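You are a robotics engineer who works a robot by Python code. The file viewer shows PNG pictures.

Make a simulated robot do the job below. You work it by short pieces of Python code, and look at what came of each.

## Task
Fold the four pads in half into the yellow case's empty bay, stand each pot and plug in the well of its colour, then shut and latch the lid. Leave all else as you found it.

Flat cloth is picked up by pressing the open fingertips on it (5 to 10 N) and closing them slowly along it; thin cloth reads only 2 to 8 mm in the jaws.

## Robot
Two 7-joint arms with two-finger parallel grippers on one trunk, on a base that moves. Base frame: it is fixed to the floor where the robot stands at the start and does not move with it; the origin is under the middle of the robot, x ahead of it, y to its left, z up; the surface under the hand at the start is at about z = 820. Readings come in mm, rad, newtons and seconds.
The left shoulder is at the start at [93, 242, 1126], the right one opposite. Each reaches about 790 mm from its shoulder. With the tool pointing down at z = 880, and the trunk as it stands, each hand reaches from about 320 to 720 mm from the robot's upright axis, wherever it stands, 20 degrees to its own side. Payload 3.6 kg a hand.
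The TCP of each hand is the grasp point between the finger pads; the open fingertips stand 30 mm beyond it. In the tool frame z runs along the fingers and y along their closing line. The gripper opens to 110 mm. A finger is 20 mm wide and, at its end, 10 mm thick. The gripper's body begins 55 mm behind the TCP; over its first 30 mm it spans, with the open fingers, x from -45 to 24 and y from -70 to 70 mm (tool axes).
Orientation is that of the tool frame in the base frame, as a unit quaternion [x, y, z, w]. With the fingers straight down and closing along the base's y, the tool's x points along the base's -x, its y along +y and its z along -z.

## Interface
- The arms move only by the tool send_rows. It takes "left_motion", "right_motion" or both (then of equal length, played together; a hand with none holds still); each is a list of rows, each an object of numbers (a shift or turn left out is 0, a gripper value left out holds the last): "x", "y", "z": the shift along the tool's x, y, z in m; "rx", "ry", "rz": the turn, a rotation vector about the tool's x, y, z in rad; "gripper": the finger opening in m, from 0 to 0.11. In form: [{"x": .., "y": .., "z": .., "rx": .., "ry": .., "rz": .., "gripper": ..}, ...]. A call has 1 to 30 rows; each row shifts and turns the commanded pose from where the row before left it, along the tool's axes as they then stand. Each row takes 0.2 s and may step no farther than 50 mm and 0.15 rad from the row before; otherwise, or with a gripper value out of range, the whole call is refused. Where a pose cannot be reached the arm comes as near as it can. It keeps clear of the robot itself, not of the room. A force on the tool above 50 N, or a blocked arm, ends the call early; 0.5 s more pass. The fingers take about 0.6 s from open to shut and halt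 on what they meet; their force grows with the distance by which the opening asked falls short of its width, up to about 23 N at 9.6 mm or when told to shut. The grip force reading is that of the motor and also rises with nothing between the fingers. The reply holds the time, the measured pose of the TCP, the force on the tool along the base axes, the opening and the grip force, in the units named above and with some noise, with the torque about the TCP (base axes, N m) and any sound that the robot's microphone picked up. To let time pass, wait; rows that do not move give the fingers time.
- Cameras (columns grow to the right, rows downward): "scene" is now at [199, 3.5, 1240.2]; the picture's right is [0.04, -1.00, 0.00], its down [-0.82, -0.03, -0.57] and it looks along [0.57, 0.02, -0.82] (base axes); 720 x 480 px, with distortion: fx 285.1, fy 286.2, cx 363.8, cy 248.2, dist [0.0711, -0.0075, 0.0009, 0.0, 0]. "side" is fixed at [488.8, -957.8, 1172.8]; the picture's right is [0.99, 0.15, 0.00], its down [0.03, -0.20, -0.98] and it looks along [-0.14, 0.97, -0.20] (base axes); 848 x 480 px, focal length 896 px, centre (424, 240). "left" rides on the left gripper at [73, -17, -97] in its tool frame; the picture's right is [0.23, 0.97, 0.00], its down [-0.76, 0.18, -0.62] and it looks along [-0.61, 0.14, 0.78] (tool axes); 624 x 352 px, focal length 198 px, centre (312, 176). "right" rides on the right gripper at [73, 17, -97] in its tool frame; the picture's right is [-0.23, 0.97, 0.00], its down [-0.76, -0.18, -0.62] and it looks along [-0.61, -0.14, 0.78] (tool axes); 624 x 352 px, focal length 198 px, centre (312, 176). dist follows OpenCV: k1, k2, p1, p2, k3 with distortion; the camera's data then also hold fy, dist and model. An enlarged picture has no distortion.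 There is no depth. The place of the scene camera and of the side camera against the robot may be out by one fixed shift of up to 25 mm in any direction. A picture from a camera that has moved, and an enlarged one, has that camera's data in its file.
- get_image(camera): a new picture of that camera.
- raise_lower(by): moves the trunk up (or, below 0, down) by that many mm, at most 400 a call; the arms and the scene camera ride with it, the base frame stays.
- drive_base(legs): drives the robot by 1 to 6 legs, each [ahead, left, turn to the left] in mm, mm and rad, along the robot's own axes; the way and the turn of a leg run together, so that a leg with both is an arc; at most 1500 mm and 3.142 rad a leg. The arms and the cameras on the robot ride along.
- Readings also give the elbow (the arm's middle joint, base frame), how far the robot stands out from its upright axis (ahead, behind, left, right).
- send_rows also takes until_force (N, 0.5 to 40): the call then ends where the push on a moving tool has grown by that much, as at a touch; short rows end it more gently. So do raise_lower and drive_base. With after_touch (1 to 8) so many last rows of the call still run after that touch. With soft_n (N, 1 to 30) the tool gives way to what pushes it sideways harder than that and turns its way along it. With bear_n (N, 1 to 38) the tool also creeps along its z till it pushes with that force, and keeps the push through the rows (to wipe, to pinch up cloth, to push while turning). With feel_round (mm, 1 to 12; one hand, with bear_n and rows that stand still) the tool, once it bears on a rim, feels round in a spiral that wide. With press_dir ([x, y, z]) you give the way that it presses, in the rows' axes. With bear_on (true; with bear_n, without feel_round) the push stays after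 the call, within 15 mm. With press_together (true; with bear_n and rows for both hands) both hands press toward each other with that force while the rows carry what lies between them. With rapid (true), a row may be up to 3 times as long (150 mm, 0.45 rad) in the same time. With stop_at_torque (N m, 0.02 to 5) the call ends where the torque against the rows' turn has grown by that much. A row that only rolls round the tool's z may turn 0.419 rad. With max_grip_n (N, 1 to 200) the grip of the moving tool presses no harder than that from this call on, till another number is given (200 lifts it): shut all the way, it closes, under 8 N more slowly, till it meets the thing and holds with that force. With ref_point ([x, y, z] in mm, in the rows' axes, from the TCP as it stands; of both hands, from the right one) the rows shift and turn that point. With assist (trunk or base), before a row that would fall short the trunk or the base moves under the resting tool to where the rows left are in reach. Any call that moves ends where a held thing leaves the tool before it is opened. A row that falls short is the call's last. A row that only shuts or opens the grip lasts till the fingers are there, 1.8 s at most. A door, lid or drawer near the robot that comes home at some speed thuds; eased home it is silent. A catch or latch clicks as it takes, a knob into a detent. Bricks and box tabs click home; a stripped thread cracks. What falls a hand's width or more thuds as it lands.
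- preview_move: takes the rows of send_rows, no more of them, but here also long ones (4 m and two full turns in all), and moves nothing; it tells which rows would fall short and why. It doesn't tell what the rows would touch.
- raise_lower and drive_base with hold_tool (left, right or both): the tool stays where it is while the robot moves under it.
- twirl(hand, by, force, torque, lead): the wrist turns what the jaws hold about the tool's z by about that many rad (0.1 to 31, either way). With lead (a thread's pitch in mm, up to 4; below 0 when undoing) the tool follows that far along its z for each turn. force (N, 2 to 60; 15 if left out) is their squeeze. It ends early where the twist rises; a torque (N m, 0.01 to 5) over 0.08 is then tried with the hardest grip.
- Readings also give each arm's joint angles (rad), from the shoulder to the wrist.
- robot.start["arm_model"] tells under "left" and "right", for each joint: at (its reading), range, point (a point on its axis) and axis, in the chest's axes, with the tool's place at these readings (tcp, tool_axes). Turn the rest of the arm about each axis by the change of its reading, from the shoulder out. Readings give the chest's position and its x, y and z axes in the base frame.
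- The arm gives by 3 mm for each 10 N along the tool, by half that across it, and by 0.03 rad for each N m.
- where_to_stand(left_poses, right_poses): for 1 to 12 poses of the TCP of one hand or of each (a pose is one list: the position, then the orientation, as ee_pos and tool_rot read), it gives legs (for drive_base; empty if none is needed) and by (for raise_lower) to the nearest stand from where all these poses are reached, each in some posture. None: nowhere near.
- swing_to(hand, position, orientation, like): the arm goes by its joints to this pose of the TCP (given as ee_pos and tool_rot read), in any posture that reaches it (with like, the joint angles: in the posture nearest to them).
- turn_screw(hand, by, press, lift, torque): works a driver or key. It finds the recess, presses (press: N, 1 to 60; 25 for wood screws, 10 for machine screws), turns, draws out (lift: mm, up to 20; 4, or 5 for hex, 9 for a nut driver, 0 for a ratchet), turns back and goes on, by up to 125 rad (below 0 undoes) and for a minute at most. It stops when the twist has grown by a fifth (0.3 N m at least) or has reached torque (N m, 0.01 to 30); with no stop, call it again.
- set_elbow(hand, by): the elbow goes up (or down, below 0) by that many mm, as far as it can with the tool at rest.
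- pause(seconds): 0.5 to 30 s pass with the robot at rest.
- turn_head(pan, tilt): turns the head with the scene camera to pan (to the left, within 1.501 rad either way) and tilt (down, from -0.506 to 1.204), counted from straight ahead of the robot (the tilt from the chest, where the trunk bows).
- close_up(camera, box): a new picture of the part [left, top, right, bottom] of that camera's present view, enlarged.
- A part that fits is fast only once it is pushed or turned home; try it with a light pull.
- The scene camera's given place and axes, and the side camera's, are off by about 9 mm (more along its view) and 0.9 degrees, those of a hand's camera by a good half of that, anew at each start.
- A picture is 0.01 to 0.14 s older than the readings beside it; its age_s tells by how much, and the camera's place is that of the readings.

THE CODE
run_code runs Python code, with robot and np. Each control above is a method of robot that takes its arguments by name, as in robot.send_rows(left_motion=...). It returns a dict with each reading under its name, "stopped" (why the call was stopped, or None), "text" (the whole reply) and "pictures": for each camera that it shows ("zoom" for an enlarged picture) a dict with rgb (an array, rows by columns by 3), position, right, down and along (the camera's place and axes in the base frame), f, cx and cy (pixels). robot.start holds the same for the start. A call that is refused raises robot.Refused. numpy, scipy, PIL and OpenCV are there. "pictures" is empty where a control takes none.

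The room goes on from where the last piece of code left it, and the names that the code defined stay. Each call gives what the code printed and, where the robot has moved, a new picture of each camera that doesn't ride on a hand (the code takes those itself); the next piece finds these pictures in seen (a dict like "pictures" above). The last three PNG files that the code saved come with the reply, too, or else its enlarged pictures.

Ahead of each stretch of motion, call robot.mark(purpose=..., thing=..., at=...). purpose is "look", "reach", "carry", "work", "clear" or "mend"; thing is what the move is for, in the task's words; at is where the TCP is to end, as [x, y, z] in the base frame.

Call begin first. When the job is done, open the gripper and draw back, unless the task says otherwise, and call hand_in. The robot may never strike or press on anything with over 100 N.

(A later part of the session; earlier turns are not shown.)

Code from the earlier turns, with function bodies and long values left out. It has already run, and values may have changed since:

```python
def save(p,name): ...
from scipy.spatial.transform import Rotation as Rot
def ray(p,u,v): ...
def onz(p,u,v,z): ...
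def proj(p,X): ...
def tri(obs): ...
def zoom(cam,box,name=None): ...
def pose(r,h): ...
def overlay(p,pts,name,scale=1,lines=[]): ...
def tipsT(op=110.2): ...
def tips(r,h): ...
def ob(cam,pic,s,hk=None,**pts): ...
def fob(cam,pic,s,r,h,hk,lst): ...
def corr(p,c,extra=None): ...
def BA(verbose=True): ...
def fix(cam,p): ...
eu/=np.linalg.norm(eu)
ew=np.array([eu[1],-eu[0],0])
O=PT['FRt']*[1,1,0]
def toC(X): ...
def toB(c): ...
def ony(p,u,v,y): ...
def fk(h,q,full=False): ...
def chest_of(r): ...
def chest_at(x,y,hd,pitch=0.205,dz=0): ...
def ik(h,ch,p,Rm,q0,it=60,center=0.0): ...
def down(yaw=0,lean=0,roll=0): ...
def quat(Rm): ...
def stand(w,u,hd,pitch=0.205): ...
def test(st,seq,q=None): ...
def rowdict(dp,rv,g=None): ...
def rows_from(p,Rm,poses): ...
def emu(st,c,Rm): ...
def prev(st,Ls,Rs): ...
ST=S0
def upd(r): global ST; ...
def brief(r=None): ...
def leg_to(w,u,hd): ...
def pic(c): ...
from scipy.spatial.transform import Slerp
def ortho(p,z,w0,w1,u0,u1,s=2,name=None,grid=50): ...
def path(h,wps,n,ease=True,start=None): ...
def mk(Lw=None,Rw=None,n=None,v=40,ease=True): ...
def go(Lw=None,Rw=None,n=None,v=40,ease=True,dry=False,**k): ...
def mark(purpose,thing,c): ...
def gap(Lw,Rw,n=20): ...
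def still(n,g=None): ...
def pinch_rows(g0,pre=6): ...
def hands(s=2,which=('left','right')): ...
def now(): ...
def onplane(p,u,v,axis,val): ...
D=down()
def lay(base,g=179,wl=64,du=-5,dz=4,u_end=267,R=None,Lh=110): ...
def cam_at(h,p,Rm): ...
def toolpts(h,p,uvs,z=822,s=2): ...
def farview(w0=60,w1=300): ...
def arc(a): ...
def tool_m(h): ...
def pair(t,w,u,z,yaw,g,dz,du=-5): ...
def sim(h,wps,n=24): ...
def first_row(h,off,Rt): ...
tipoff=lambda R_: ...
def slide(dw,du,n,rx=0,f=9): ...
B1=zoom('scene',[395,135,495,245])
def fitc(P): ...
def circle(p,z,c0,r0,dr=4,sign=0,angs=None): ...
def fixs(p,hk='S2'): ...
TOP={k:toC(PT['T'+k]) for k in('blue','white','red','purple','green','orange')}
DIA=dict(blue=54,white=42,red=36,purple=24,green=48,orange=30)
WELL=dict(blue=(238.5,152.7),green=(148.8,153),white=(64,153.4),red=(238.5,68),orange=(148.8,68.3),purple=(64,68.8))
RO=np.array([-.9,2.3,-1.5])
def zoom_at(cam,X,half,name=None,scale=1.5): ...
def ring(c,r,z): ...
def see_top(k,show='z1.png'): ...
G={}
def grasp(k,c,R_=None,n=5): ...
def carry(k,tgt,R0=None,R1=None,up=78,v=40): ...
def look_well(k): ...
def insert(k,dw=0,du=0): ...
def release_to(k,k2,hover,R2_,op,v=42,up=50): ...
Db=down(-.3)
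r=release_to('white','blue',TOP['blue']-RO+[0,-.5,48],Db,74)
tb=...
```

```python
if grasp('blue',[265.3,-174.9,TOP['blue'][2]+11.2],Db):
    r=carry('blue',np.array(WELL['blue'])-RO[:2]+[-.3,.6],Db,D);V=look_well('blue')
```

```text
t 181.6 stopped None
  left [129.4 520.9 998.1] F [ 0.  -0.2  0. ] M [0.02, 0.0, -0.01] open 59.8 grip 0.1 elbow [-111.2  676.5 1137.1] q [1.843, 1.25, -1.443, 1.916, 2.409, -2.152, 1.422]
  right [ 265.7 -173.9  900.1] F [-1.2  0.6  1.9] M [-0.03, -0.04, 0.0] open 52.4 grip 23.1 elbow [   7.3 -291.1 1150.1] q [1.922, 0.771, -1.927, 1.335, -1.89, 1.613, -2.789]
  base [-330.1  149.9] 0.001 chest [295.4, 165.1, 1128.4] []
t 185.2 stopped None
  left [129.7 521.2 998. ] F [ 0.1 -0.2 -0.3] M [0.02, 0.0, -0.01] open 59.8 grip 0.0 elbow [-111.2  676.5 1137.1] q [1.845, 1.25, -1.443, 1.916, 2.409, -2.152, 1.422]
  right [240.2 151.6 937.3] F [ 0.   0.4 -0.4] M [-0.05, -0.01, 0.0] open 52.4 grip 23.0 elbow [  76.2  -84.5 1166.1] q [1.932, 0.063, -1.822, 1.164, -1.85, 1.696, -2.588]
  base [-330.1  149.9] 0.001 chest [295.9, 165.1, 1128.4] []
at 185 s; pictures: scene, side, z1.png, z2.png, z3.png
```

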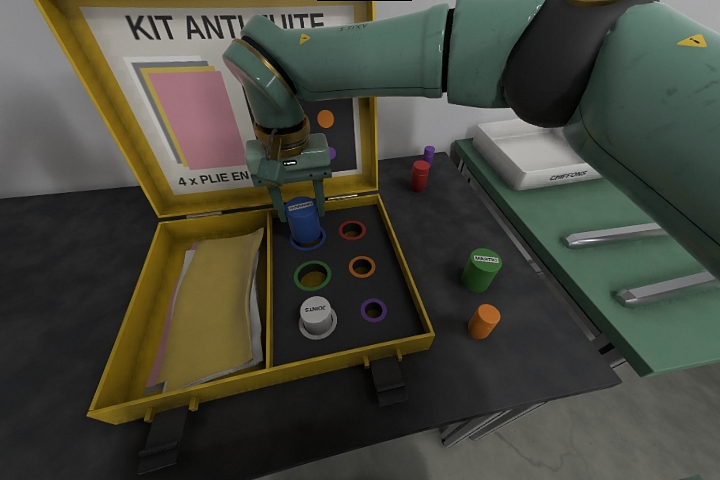

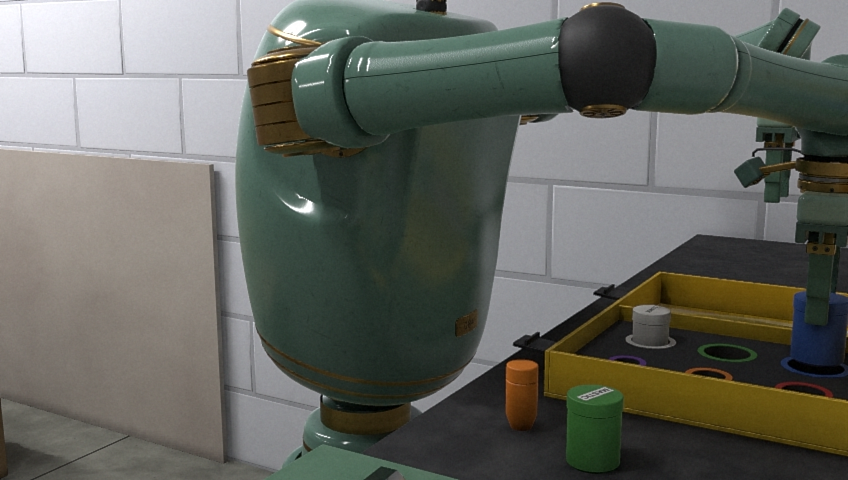

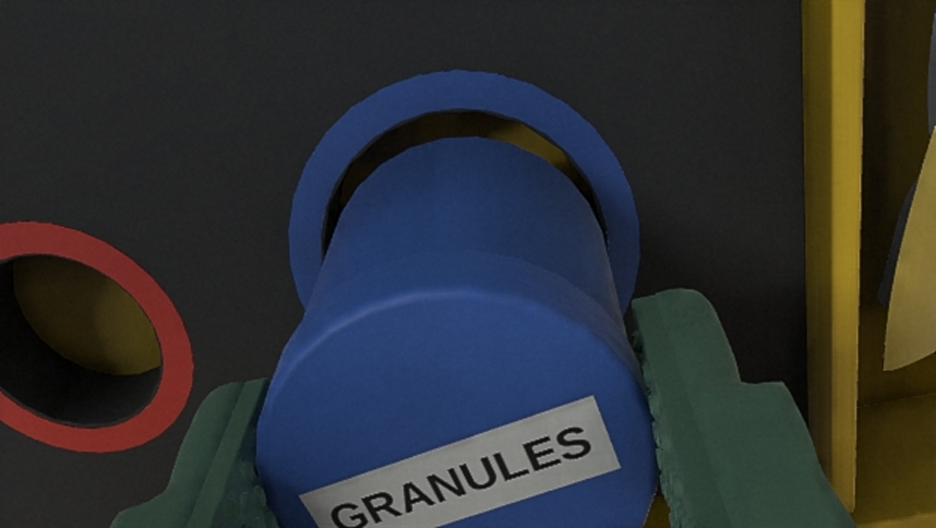

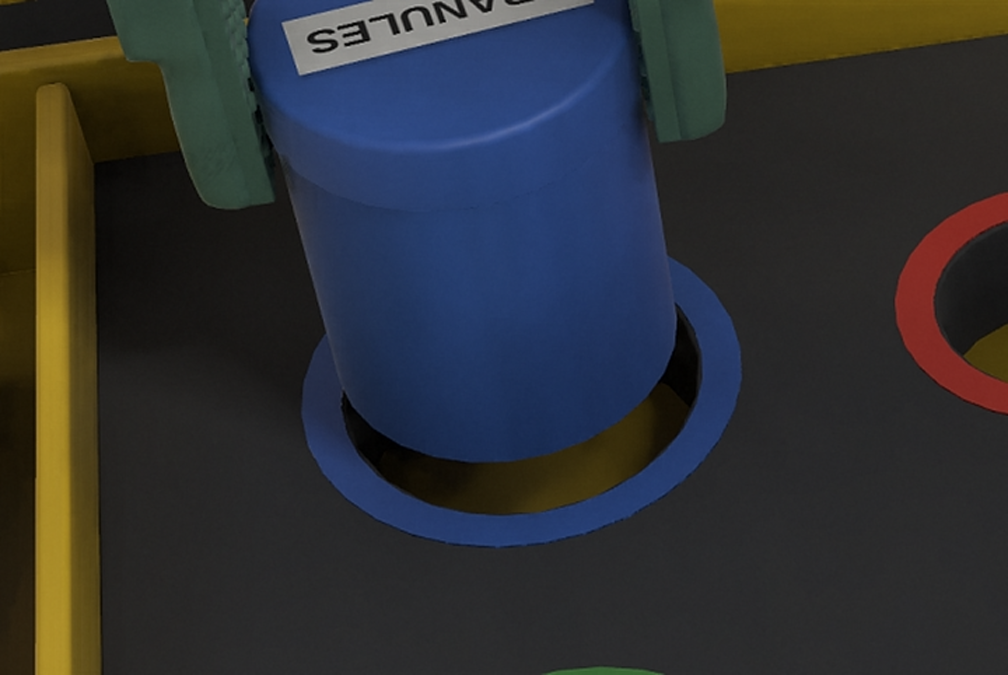

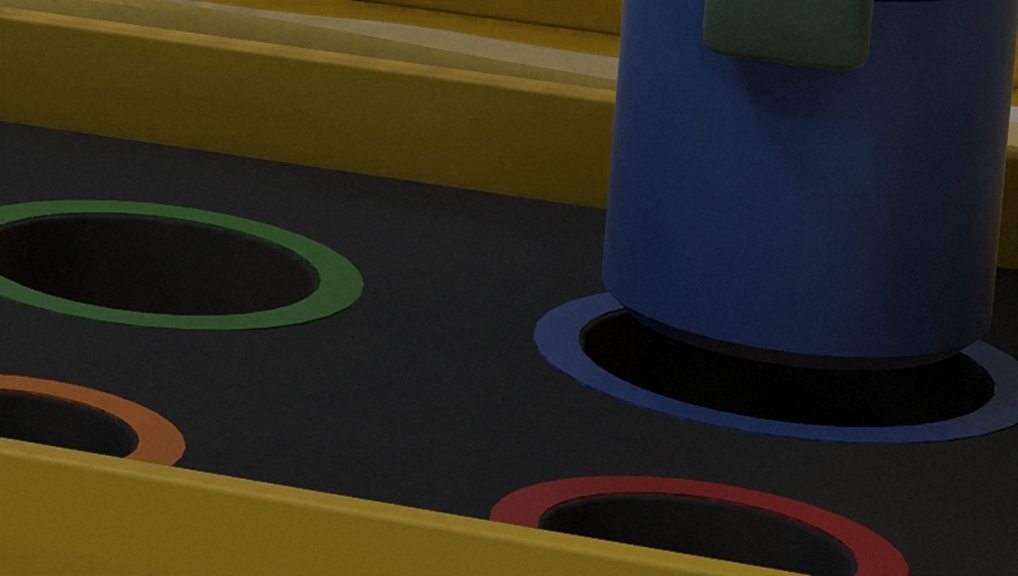

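```python
d=insert('blue',-.6,-.5)
def cvec(v): return np.array([v@ew,v@eu,v[2]])
def gpose(c,R_,depth=11): return np.array([c[0],c[1],c[2]-depth])-cvec(R_[:,2]*20)
for k,yl in[('red',(-.25,.2)),('red',(-.25,.3)),('purple',(-.25,.45)),('purple',(-.3,.55))]:
    R_=down(*yl);g=gpose(TOP[k]-RO,R_)
    ps=[(toB(toC(ST['right_ee_pos'])+[0,0,60]),D),(toB(g+[-30,0,80]),R_),(toB(g+[0,0,40]),R_),(toB(g),R_),(toB(g+[-5,0,70]),R_),(toB(gpose([*WELL[k],960],down(0,yl[1]))),down(0,yl[1])),(toB(gpose([*WELL[k],888],down(0,yl[1]))),down(0,yl[1]))]
    print(k,yl,g,robot.preview_move(right_motion=rows_from(*pose(ST,'right'),ps))['text'])
    print(sim('right',[((i+1)/7,toC(p),R3) for i,(p,R3) in enumerate(ps)],14)[[4,6,13]])
overlay(zoom_at('side',toB([*WELL['blue'],862]),40),[],'z3.png',1);
```

```text
t 187.5 stopped stopped in row 8 (right hand): the force on the tool changed by as much as was asked; the commanded pose now lies on the row's line, as far along as the tool got
  left [129.5 520.9 998.1] F [ 0.1 -0.3  0.1] M [0.03, 0.0, 0.0] open 59.8 grip 0.0 elbow [-111.2  676.5 1137.1] q [1.843, 1.25, -1.443, 1.916, 2.409, -2.152, 1.422]
  right [240.  150.4 907.3] F [-0.2  0.4 -0.7] M [-0.05, -0.03, 0.0] open 52.4 grip 23.0 elbow [  78.1  -84.8 1143.9] q [1.861, 0.066, -1.81, 1.162, -1.906, 1.667, -2.567]
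  base [-330.1  149.9] 0.001 chest [295.5, 165.1, 1128.6] []
height over pick 7.2
red (-0.25, 0.2) [ 370.8 -117.9  892.1] every row is in reach
[[ 347.3 -120.8  967.    45.5 -225.9 1171.4    0.2   19.7    5.3  -18.7   10.7  -19.4   16.   -28.4]
 [ 370.8 -117.9  907.1   61.2 -196.2 1132.9    0.    18.3    4.3  -18.5    8.6  -19.3   14.9  -28.8]
 [ 234.5   68.   896.6   65.1 -181.1 1149.1    0.    18.8    3.7  -18.5   15.9  -21.    14.9  -23.3]]
red (-0.25, 0.3) [ 368.9 -117.4  891.6] every row is in reach
[[ 345.4 -120.3  966.5   36.8 -242.8 1171.9    0.1   19.8    5.9  -18.6   12.1  -20.2   15.1  -26.9]
 [ 368.9 -117.4  906.6   52.8 -217.8 1135.1    0.    18.4    5.   -18.5   10.3  -20.1   13.9  -27.1]
 [ 232.6   68.   896.1   62.9 -188.2 1150.2    0.    18.9    4.   -18.7   16.8  -22.1   14.6  -22.1]]
purple (-0.25, 0.45) [ 429.3 -160.6  888.7] every row is in reach
[[ 409.8 -162.   963.7   51.3 -218.5 1152.3    0.    19.     5.   -18.2    8.9  -20.2   13.3  -28.2]
 [ 429.3 -160.6  903.7   65.4 -182.7 1112.3    0.1   17.6    3.8  -17.9    6.4  -19.8   12.2  -28.9]
 [  55.3   68.8  895.    61.1 -187.2 1168.3    0.    19.6    3.9  -19.8   24.1  -26.4   17.3  -15.6]]
purple (-0.3, 0.55) [ 427.7 -159.7  887.8] every row is in reach
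[[ 408.2 -161.   962.7   44.  -233.9 1153.2    0.    19.1    5.6  -18.4   10.4  -21.5   12.6  -26. ]
 [ 427.7 -159.7  902.8   57.8 -205.3 1114.8    0.    17.7    4.6  -18.2    8.4  -21.2   11.4  -26.2]
 [  53.5   68.8  894.1   64.9 -173.  1170.3    0.    19.7    3.4  -20.3   24.5  -27.9   18.1  -14.9]]
at 187 s; pictures: scene, side, z3.png
```

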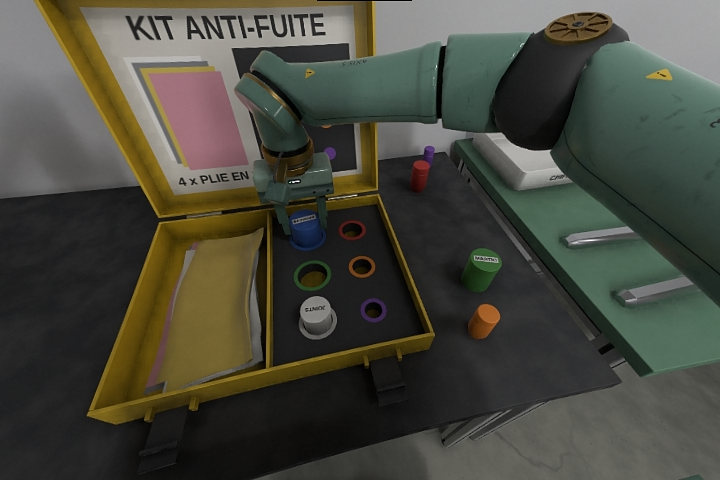

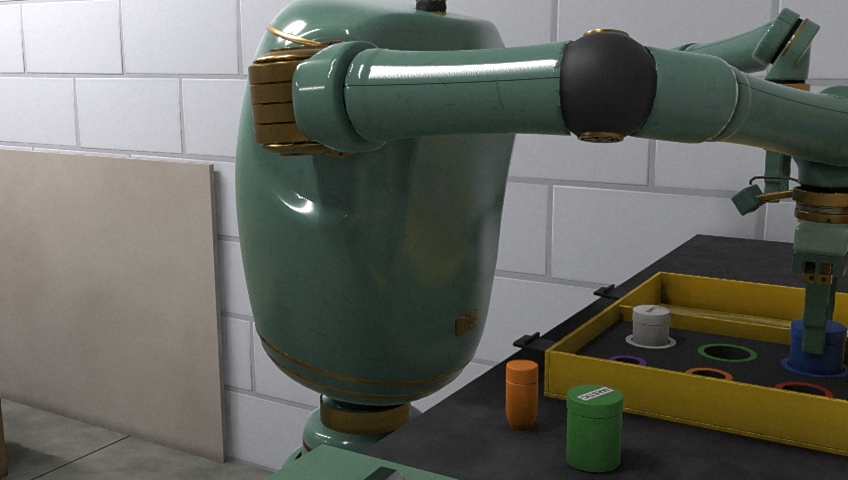

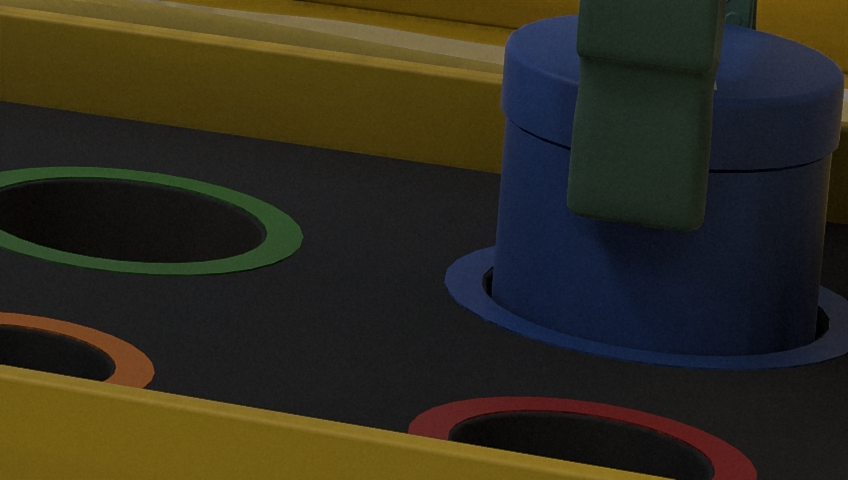

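```python
def name(k): return k+(' pot' if k in('white','blue','green') else ' plug')
def release_path(k,k2,wps,op,v=42,up=48):
    c=toC(ST['right_ee_pos']);Rm=pose(ST,'right')[1]
    pts=[c,c+[0,0,up]]+[np.array(w_[0],float) for w_ in wps];s=np.cumsum([np.linalg.norm(b_-a_)+12 for a_,b_ in zip(pts,pts[1:])]);s/=s[-1]
    kw=mk(None,[(s[0],pts[1],Rm,DIA[k]+16)]+[(t,w_[0],w_[1],op) for t,w_ in zip(s[1:],wps)],v=v)
    n1=int(np.ceil(len(kw['right_motion'])*(s[0]+.1)))
    for r_ in kw['right_motion'][:n1]: r_['gripper']=(DIA[k]+16)/1000
    t=robot.preview_move(**kw)['text']
    if 'every row' not in t: print(t);return None
    mark('clear',name(k),pts[1]);upd(robot.send_rows(right_motion=still(1,DIA[k]+16)))
    mark('reach',k2,pts[-1]);r=upd(robot.send_rows(**kw));brief();return r
Dr=down(-.25,.25);gr=gpose(TOP['red']-RO,Dr)
r=release_path('blue','red plug',[([242,40,980],down(-.08,.08)),([275,-95,970],down(-.2,.2)),(gr+[-8,2,38],Dr)],56)
if r:
    tb=see_top('red');print(tb,TOP['red']-RO,Rot.from_matrix(Dr.T@pose(ST,'right')[1]).as_rotvec()*1000)
    overlay(zoom_at('scene',toB(TOP['red']),45),[],'z2.png',1.3)
```

```text
t 191.3 stopped None
  left [129.8 520.8 998.1] F [0.1 0.3 0.2] M [-0.04, 0.02, -0.01] open 59.8 grip 0.0 elbow [-111.2  676.5 1137.1] q [1.843, 1.25, -1.443, 1.916, 2.409, -2.152, 1.422]
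  right [ 360.6 -116.2  928.9] F [-0.2  0.5 -0.1] M [-0.04, -0.04, -0.01] open 56.4 grip 0.1 elbow [  52.  -218.1 1152. ] q [1.901, 0.499, -1.876, 1.035, -1.955, 1.475, -2.768]
  base [-330.1  149.9] 0.001 chest [295.6, 165.0, 1128.6] []
(array([ 372.3, -118.7]), np.float64(37.4), 0.14, 69) [ 374.6 -118.9  883.5] [2.1 4.7 1.8]
at 191 s; pictures: scene, side, z1.png, z2.png
```

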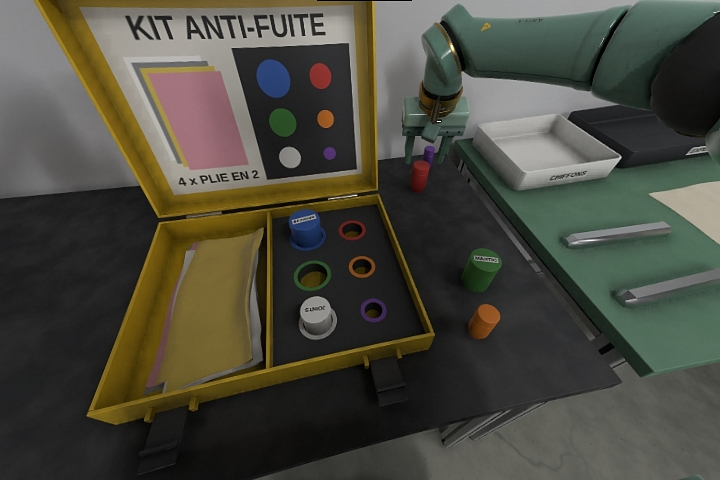

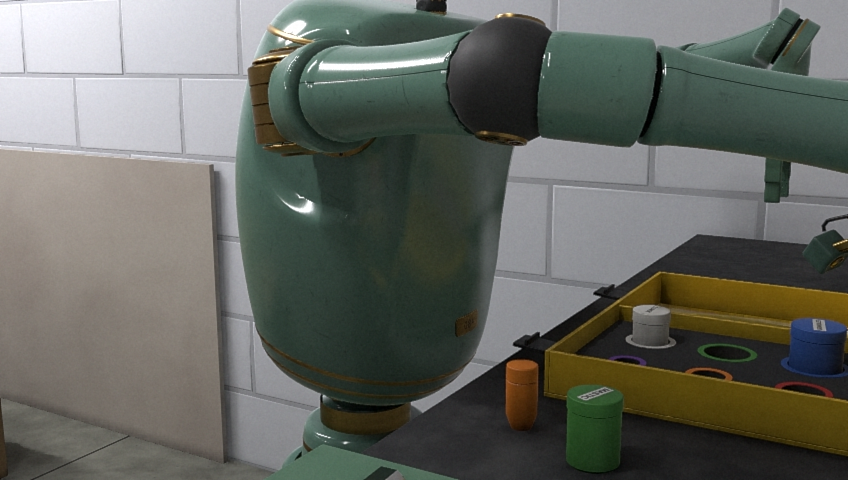

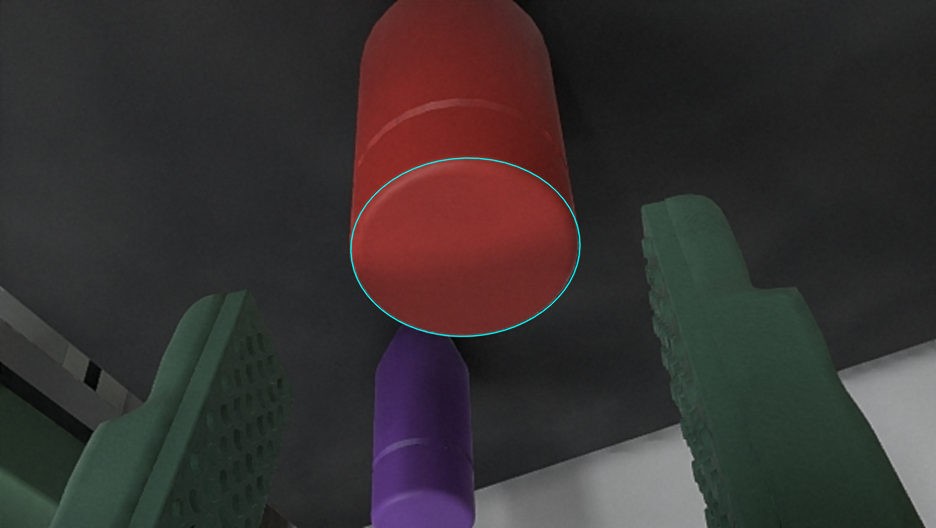

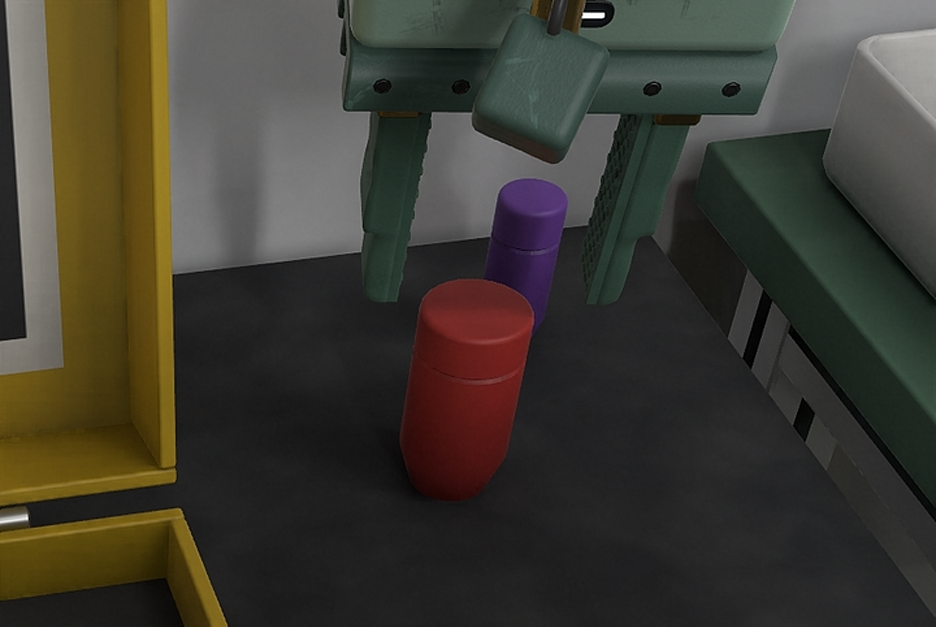

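```python
def tri_top(k,tb):
    c=TOP[k]-RO;cam=fix('right',pic('right'))['position']+toB(RO)-O;X1=toB([*tb[0],c[2]-.7])+toB(RO)-O
    cs=fixs(B1)['position'];X2=toB(TOP[k]-[0,0,.7])
    A=np.zeros((3,3));b=np.zeros(3)
    for o,X in((cam,X1),(cs,X2)):
        d=(X-o)/np.linalg.norm(X-o);M=np.eye(3)-np.outer(d,d);A+=M;b+=M@o
    Y=np.linalg.solve(A,b);s=DIA[k]/tb[1]
    return toC(Y),toC(cam+(X1-cam)*s),toC(cam)
print(tri_top('red',tb))
c_=fix('right',zoom('right',[250,40,380,200]));overlay(c_,[],'z1.png',1.6)
for z in(882,886,890): print(z,circle(fixs(B1),z-.7,TOP['red']-[(z-882)*1.6,-(z-882)*.7,0],18,4,0,np.arange(-110,110,3)))
print('foot',toC(onz(fixs(B1),360/1.5,376/1.5,820)))
```

```text
(array([ 369.3, -114.9,  884.2]), array([ 367.9, -114.7,  885.8]), array([ 277.4,  -72.1, 1002. ]))
882 (array([ 373.8, -116.7]), np.float64(35.4), 0.19, 61)
886 (array([ 368.1, -113.9]), np.float64(35.2), 0.2, 62)
890 (array([ 362.3, -111.1]), np.float64(34.9), 0.2, 63)
foot [ 356.5 -110.6  820. ]
at 191 s; pictures: z1.png
```

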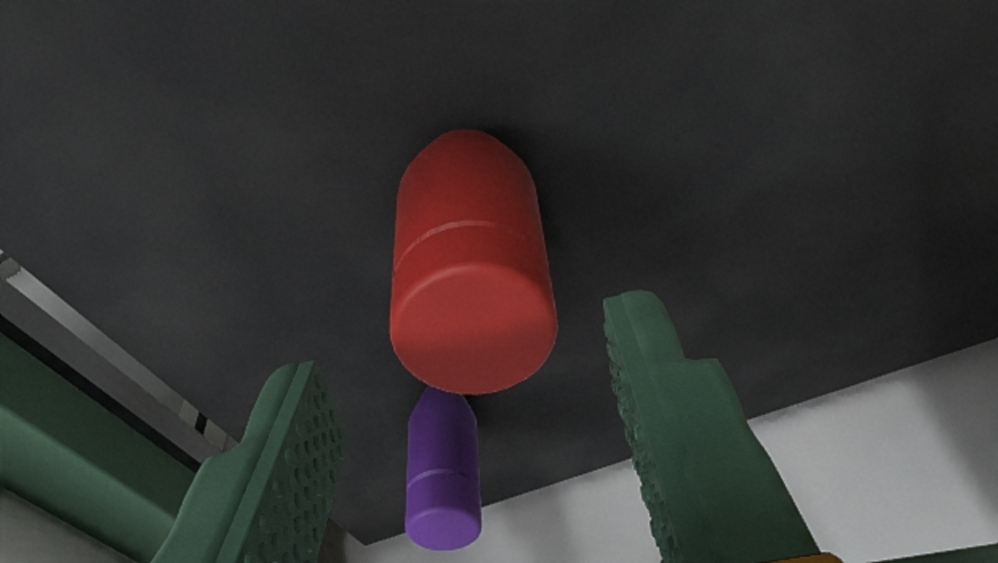

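```python
TOP['red']=np.array([368.,-114.7,886.3])
cc=dict(c_);cc['position']=c_['position']+toB(RO)-O
X,e=tri([(cc,443/1.6,527/1.6),(fixs(B1),439/1.5,90/1.5)]);print('purple',toC(X),e);TOP['purple']=toC(X)
gr=gpose(TOP['red']-RO,Dr)
if grasp('red',gr,Dr):
    Dr0=down(0,.25);t=gpose([*(np.array(WELL['red'])-RO[:2]+[-.3,.3]),TOP['red'][2]-RO[2]],Dr0);t[2]=G['red'][2];g=G['red']
    mark('carry','red plug',t+[0,0,7])
    r=go(None,[(.2,g+[-6,2,50],Dr),(.47,[275,-95,g[2]+85],down(-.18,.25)),(.68,[240,0,g[2]+85],down(-.06,.25)),(.85,t+[0,-4,68],Dr0),(1,t+[0,0,38],Dr0)],v=40)
    V=look_well('red')
```

```text
purple [ 436.5 -160.8  879.6] [0.9, 0.9]
t 193.4 stopped None
  left [129.6 520.9 998. ] F [0.  0.3 0.4] M [-0.05, 0.0, -0.01] open 59.8 grip 0.1 elbow [-111.2  676.5 1137.1] q [1.843, 1.25, -1.443, 1.916, 2.409, -2.152, 1.421]
  right [ 364.7 -115.2  897.4] F [ 0.6 -0.7  2.2] M [-0.09, -0.08, -0.03] open 34.7 grip 23.3 elbow [  54.8 -213.8 1132.8] q [1.836, 0.483, -1.873, 1.007, -1.969, 1.401, -2.733]
  base [-330.1  149.8] 0.001 chest [295.5, 165.0, 1128.7] []
t 197.1 stopped None
  left [129.7 521.  998. ] F [0.2 0.3 0.3] M [-0.04, 0.03, -0.01] open 59.8 grip 0.1 elbow [-111.2  676.5 1137.1] q [1.843, 1.25, -1.443, 1.916, 2.407, -2.15, 1.421]
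  right [233.7  65.6 936.2] F [-0.4  0.2 -0.5] M [-0.01, -0.06, -0.01] open 34.7 grip 22.9 elbow [  59.9 -189.3 1173. ] q [1.962, 0.403, -1.829, 1.646, -2.096, 1.538, -2.334]
  base [-330.1  149.9] 0.001 chest [295.7, 165.0, 1128.8] []
at 197 s; pictures: scene, side, z1.png, z2.png, z3.png
```

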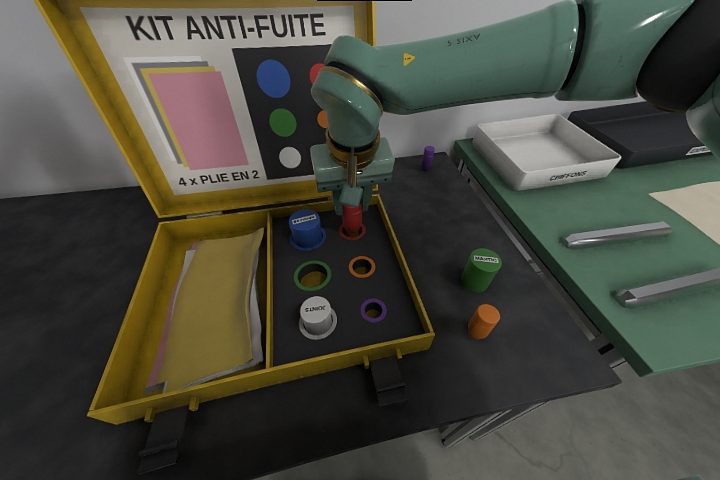

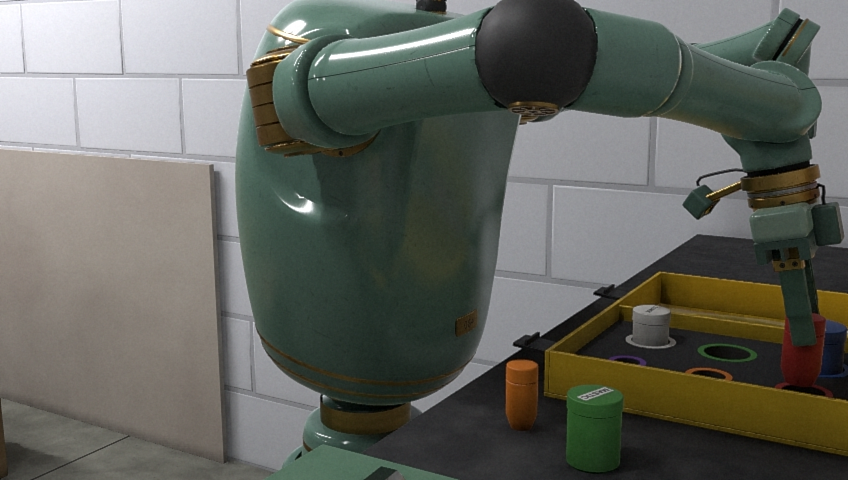

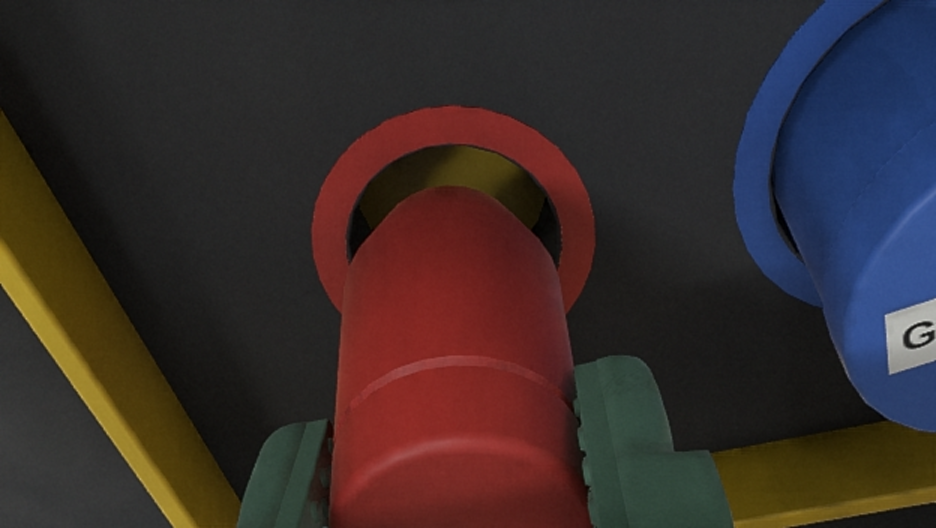

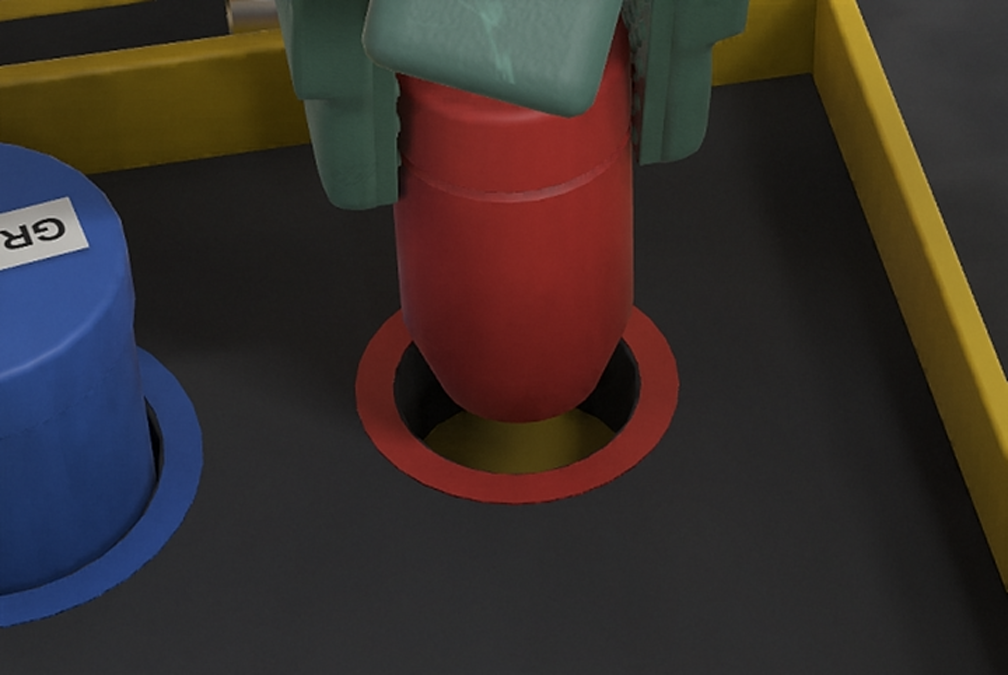

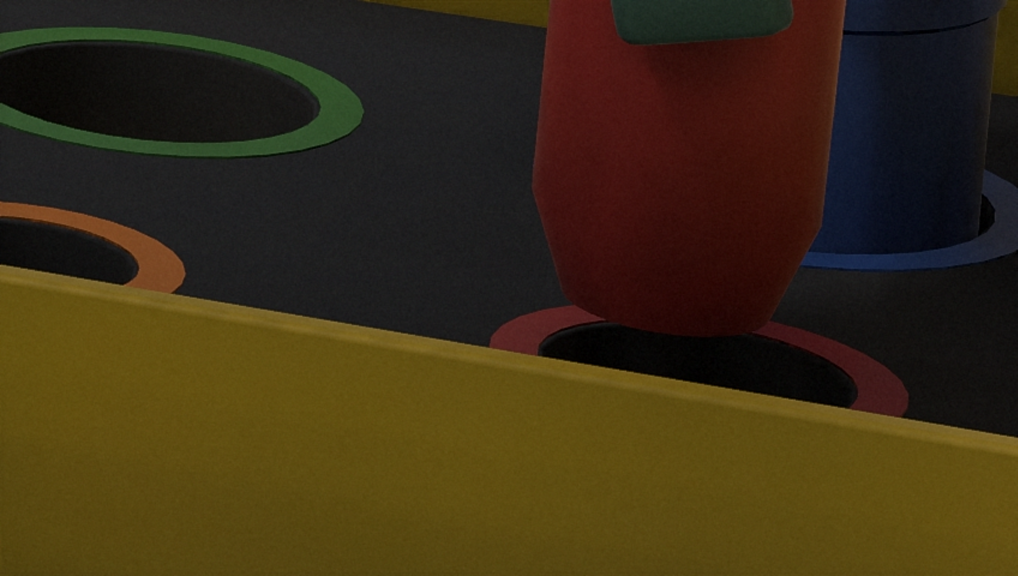

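```python
d=insert('red',4.0,0);V=look_well('red')
```

```text
t 199.5 stopped stopped in row 8 (right hand): the force on the tool changed by as much as was asked; the commanded pose now lies on the row's line, as far along as the tool got
  left [129.5 520.9 998.1] F [-0.4  0.4  0.1] M [-0.07, -0.05, 0.0] open 59.8 grip 0.1 elbow [-111.2  676.5 1137.1] q [1.843, 1.25, -1.443, 1.916, 2.407, -2.152, 1.421]
  right [238.9  65.8 904.4] F [-0.2  0.4 -0.3] M [-0.03, -0.03, -0.02] open 34.7 grip 22.9 elbow [  63.9 -185.5 1153.7] q [1.901, 0.389, -1.852, 1.611, -2.128, 1.484, -2.311]
  base [-330.1  149.9] 0.001 chest [295.4, 165.1, 1128.8] []
height over pick 7.0
at 200 s; pictures: scene, side, z1.png, z2.png, z3.png
```

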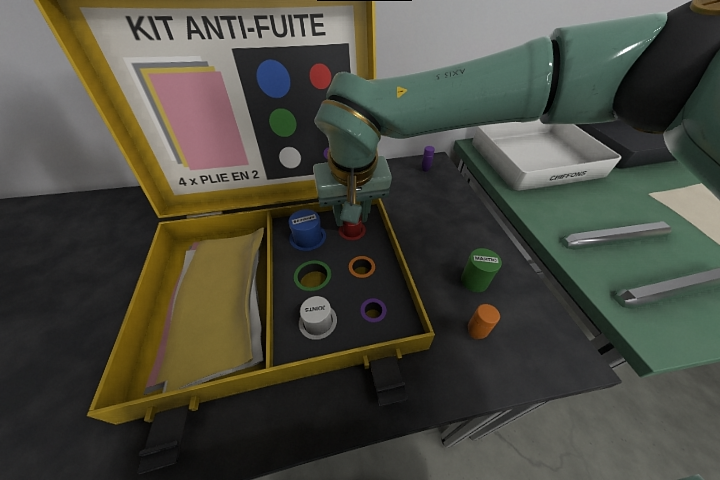

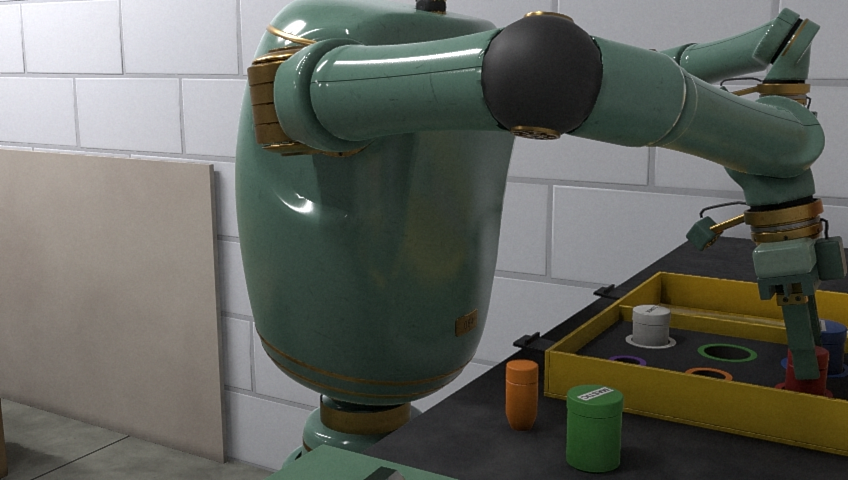

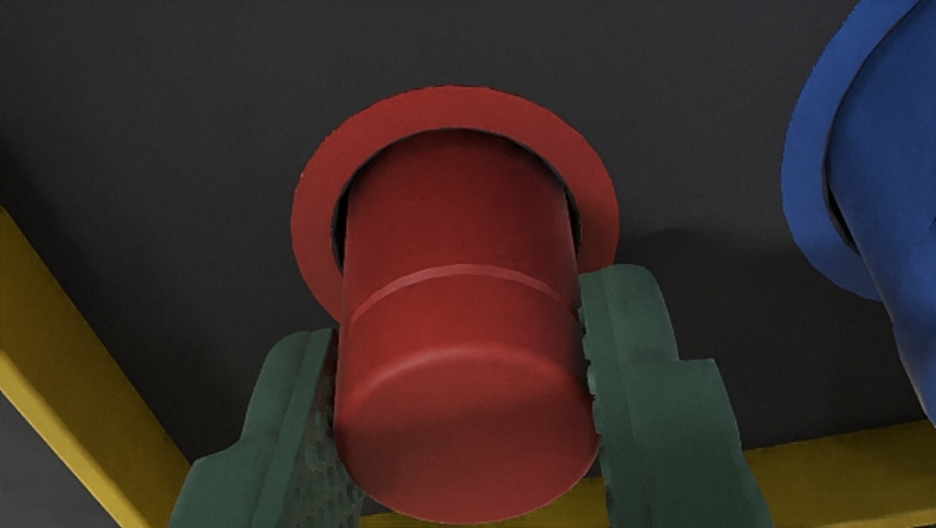

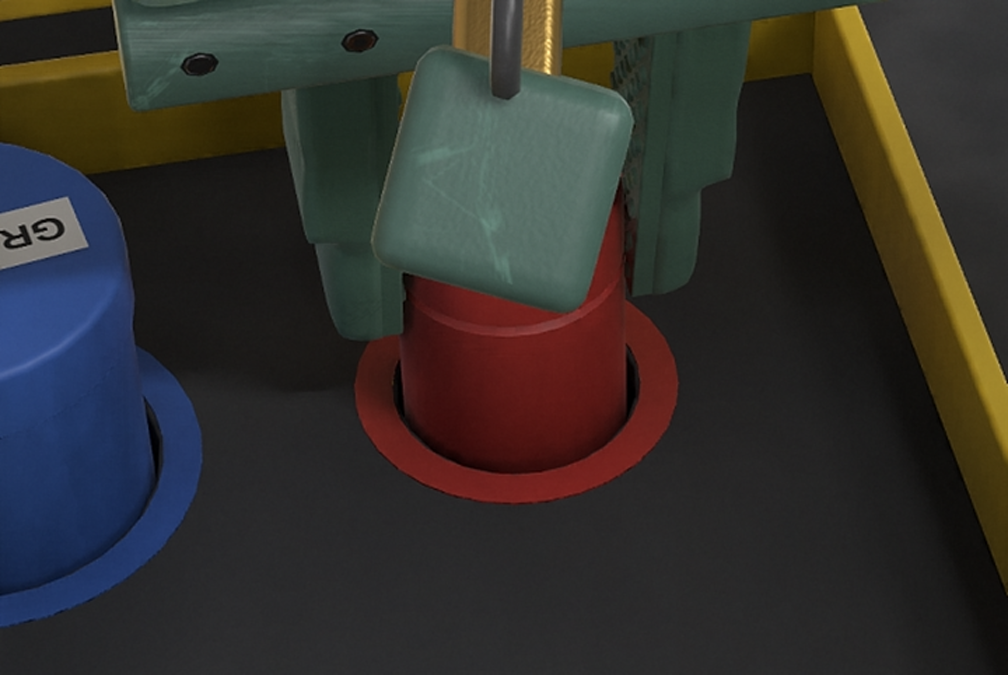

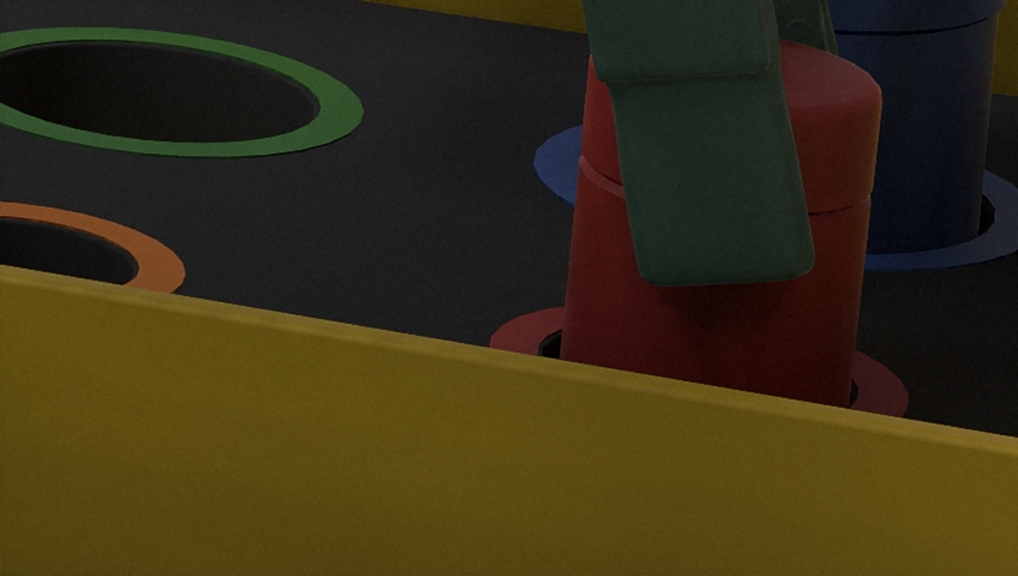

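```python
Du=down(-.27,.48);gu=gpose(TOP['purple']-RO,Du)
r=release_path('red','purple plug',[([250,-30,975],down(-.1,.3)),([310,-130,960],down(-.22,.42)),(gu+[-14,4,36],Du)],44)
if r:
    tb=see_top('purple');print(tb,TOP['purple']-RO,Rot.from_matrix(Du.T@pose(ST,'right')[1]).as_rotvec()*1000);print(tri_top('purple',tb))
    overlay(zoom_at('scene',toB(TOP['purple']),45),[],'z2.png',1.3)
```

```text
t 203.4 stopped None
  left [129.6 520.8 998.2] F [0.1 0.2 0.2] M [-0.04, 0.01, 0.0] open 59.8 grip 0.1 elbow [-111.2  676.5 1137.1] q [1.843, 1.25, -1.443, 1.916, 2.407, -2.15, 1.421]
  right [ 414.1 -157.5  924. ] F [0.  0.3 0.4] M [0.01, 0.0, -0.03] open 44.2 grip 0.0 elbow [  53.  -217.7 1133.1] q [1.831, 0.497, -1.84, 0.908, -2.049, 1.218, -2.702]
  base [-330.1  149.9] 0.001 chest [295.4, 165.0, 1128.9] []
(array([ 440.5, -165. ]), np.float64(23.8), 0.17, 68) [ 437.4 -163.1  881.1] [-6.7 -6.2  1.1]
(array([ 451.4, -168.1,  869.7]), array([ 440.6, -163.2,  878.1]), array([ 316.7, -108.3,  973.6]))
at 203 s; pictures: scene, side, z1.png, z2.png
```

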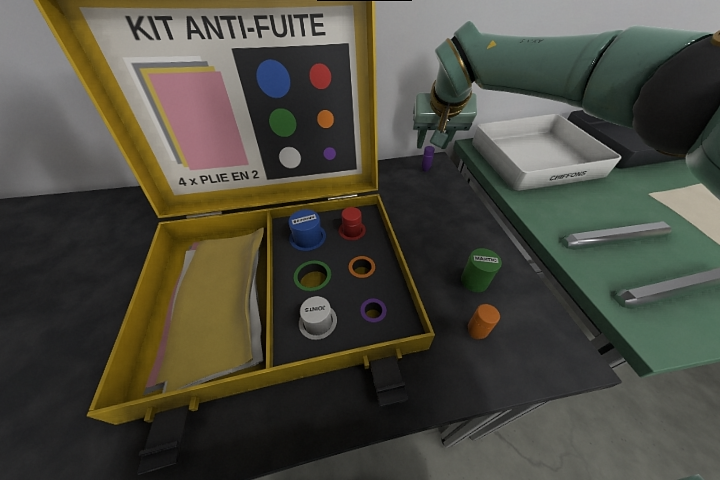

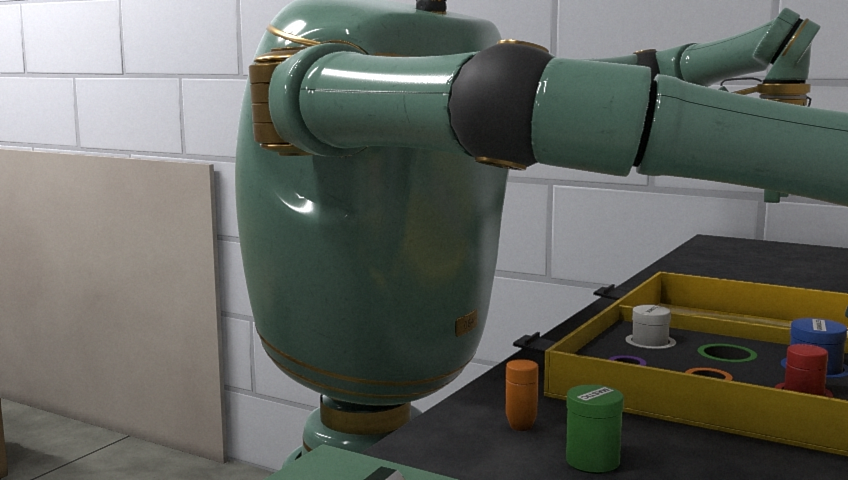

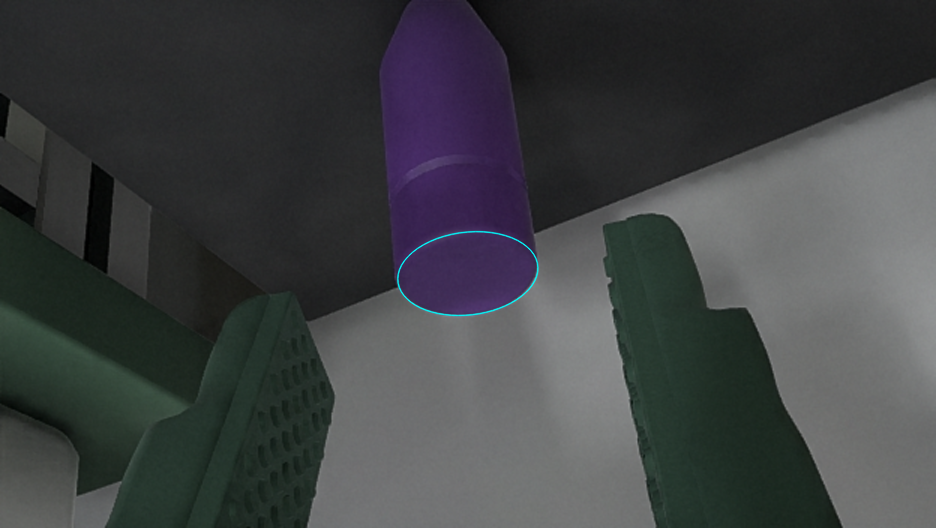

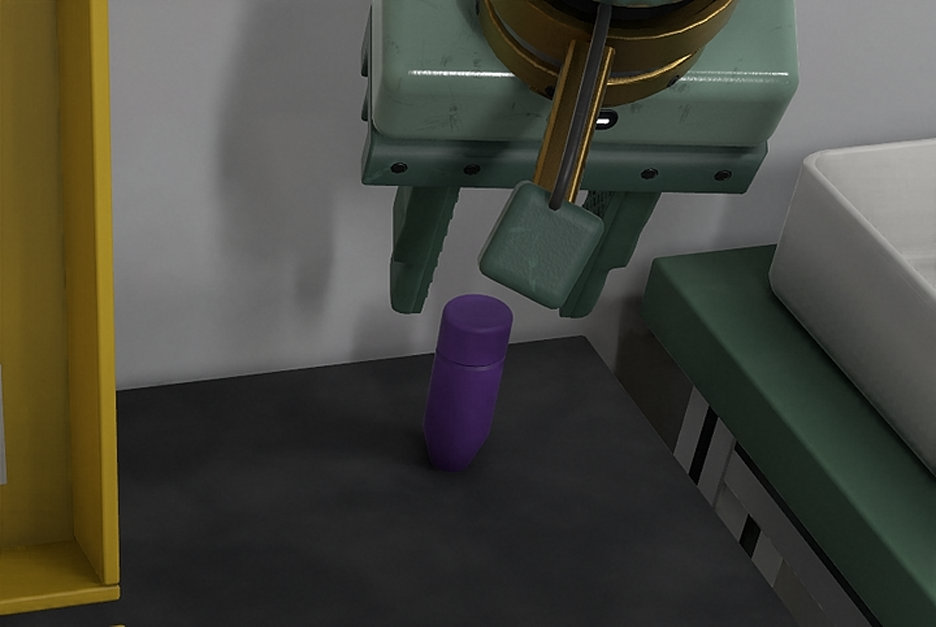

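```python
brief()
zz=fixs(zoom_at('scene',toB(TOP['purple']),45));print('foot front',toC(onz(zz,452/1.3,471/1.3,820)))
tp=np.array([438.5,-164.2,880.6]);gu=gpose(tp,Du)
if grasp('purple',gu,Du):
    Du0=down(0,.48);t=gpose([*(np.array(WELL['purple'])-RO[:2]+[1.0,.3]),tp[2]],Du0);t[2]=G['purple'][2];g=G['purple']
    mark('carry','purple plug',t+[0,0,7])
    r=go(None,[(.15,g+[-10,3,50],Du),(.42,[285,-115,g[2]+92],down(-.2,.48)),(.66,[130,5,g[2]+92],down(-.06,.48)),(.87,t+[3,-4,70],Du0),(1,t+[0,0,38],Du0)],v=42)
    if r: V=look_well('purple')
```

```text
t 203.4 stopped None
  left [129.6 520.8 998.2] F [0.1 0.2 0.2] M [-0.04, 0.01, 0.0] open 59.8 grip 0.1 elbow [-111.2  676.5 1137.1] q [1.843, 1.25, -1.443, 1.916, 2.407, -2.15, 1.421]
  right [ 414.1 -157.5  924. ] F [0.  0.3 0.4] M [0.01, 0.0, -0.03] open 44.2 grip 0.0 elbow [  53.  -217.7 1133.1] q [1.831, 0.497, -1.84, 0.908, -2.049, 1.218, -2.702]
  base [-330.1  149.9] 0.001 chest [295.4, 165.0, 1128.9] []
foot front [ 431.5 -159.6  820. ]
t 205.2 stopped None
  left [129.6 520.9 998.1] F [0.2 0.  0. ] M [-0.02, 0.03, -0.01] open 59.8 grip 0.2 elbow [-111.2  676.5 1137.1] q [1.843, 1.25, -1.443, 1.916, 2.407, -2.15, 1.421]
  right [ 429.8 -161.6  887.2] F [-0.1  0.3  0.5] M [-0.05, -0.03, -0.04] open 22.4 grip 23.1 elbow [  63.6 -187.7 1105.9] q [1.735, 0.396, -1.813, 0.679, -1.998, 1.15, -2.8]
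  base [-330.1  149.9] 0.001 chest [295.5, 165.0, 1128.9] []
t 211.3 stopped None
  left [129.5 520.9 998.1] F [ 0.3  0.1 -0.1] M [-0.02, 0.03, -0.01] open 59.8 grip 0.1 elbow [-111.3  676.7 1135.1] q [1.854, 1.25, -1.443, 1.918, 2.419, -2.161, 1.429]
  right [ 56.9  67.9 926.6] F [ 0.   0.5 -0.2] M [-0.03, -0.01, -0.04] open 22.4 grip 22.6 elbow [  55.5 -192.  1191. ] q [2.046, 0.408, -1.909, 2.443, -2.56, 1.756, -1.588]
  base [-330.1  149.9] 0.001 chest [296.4, 164.7, 1126.2] []
at 211 s; pictures: scene, side, z1.png, z2.png, z3.png
```

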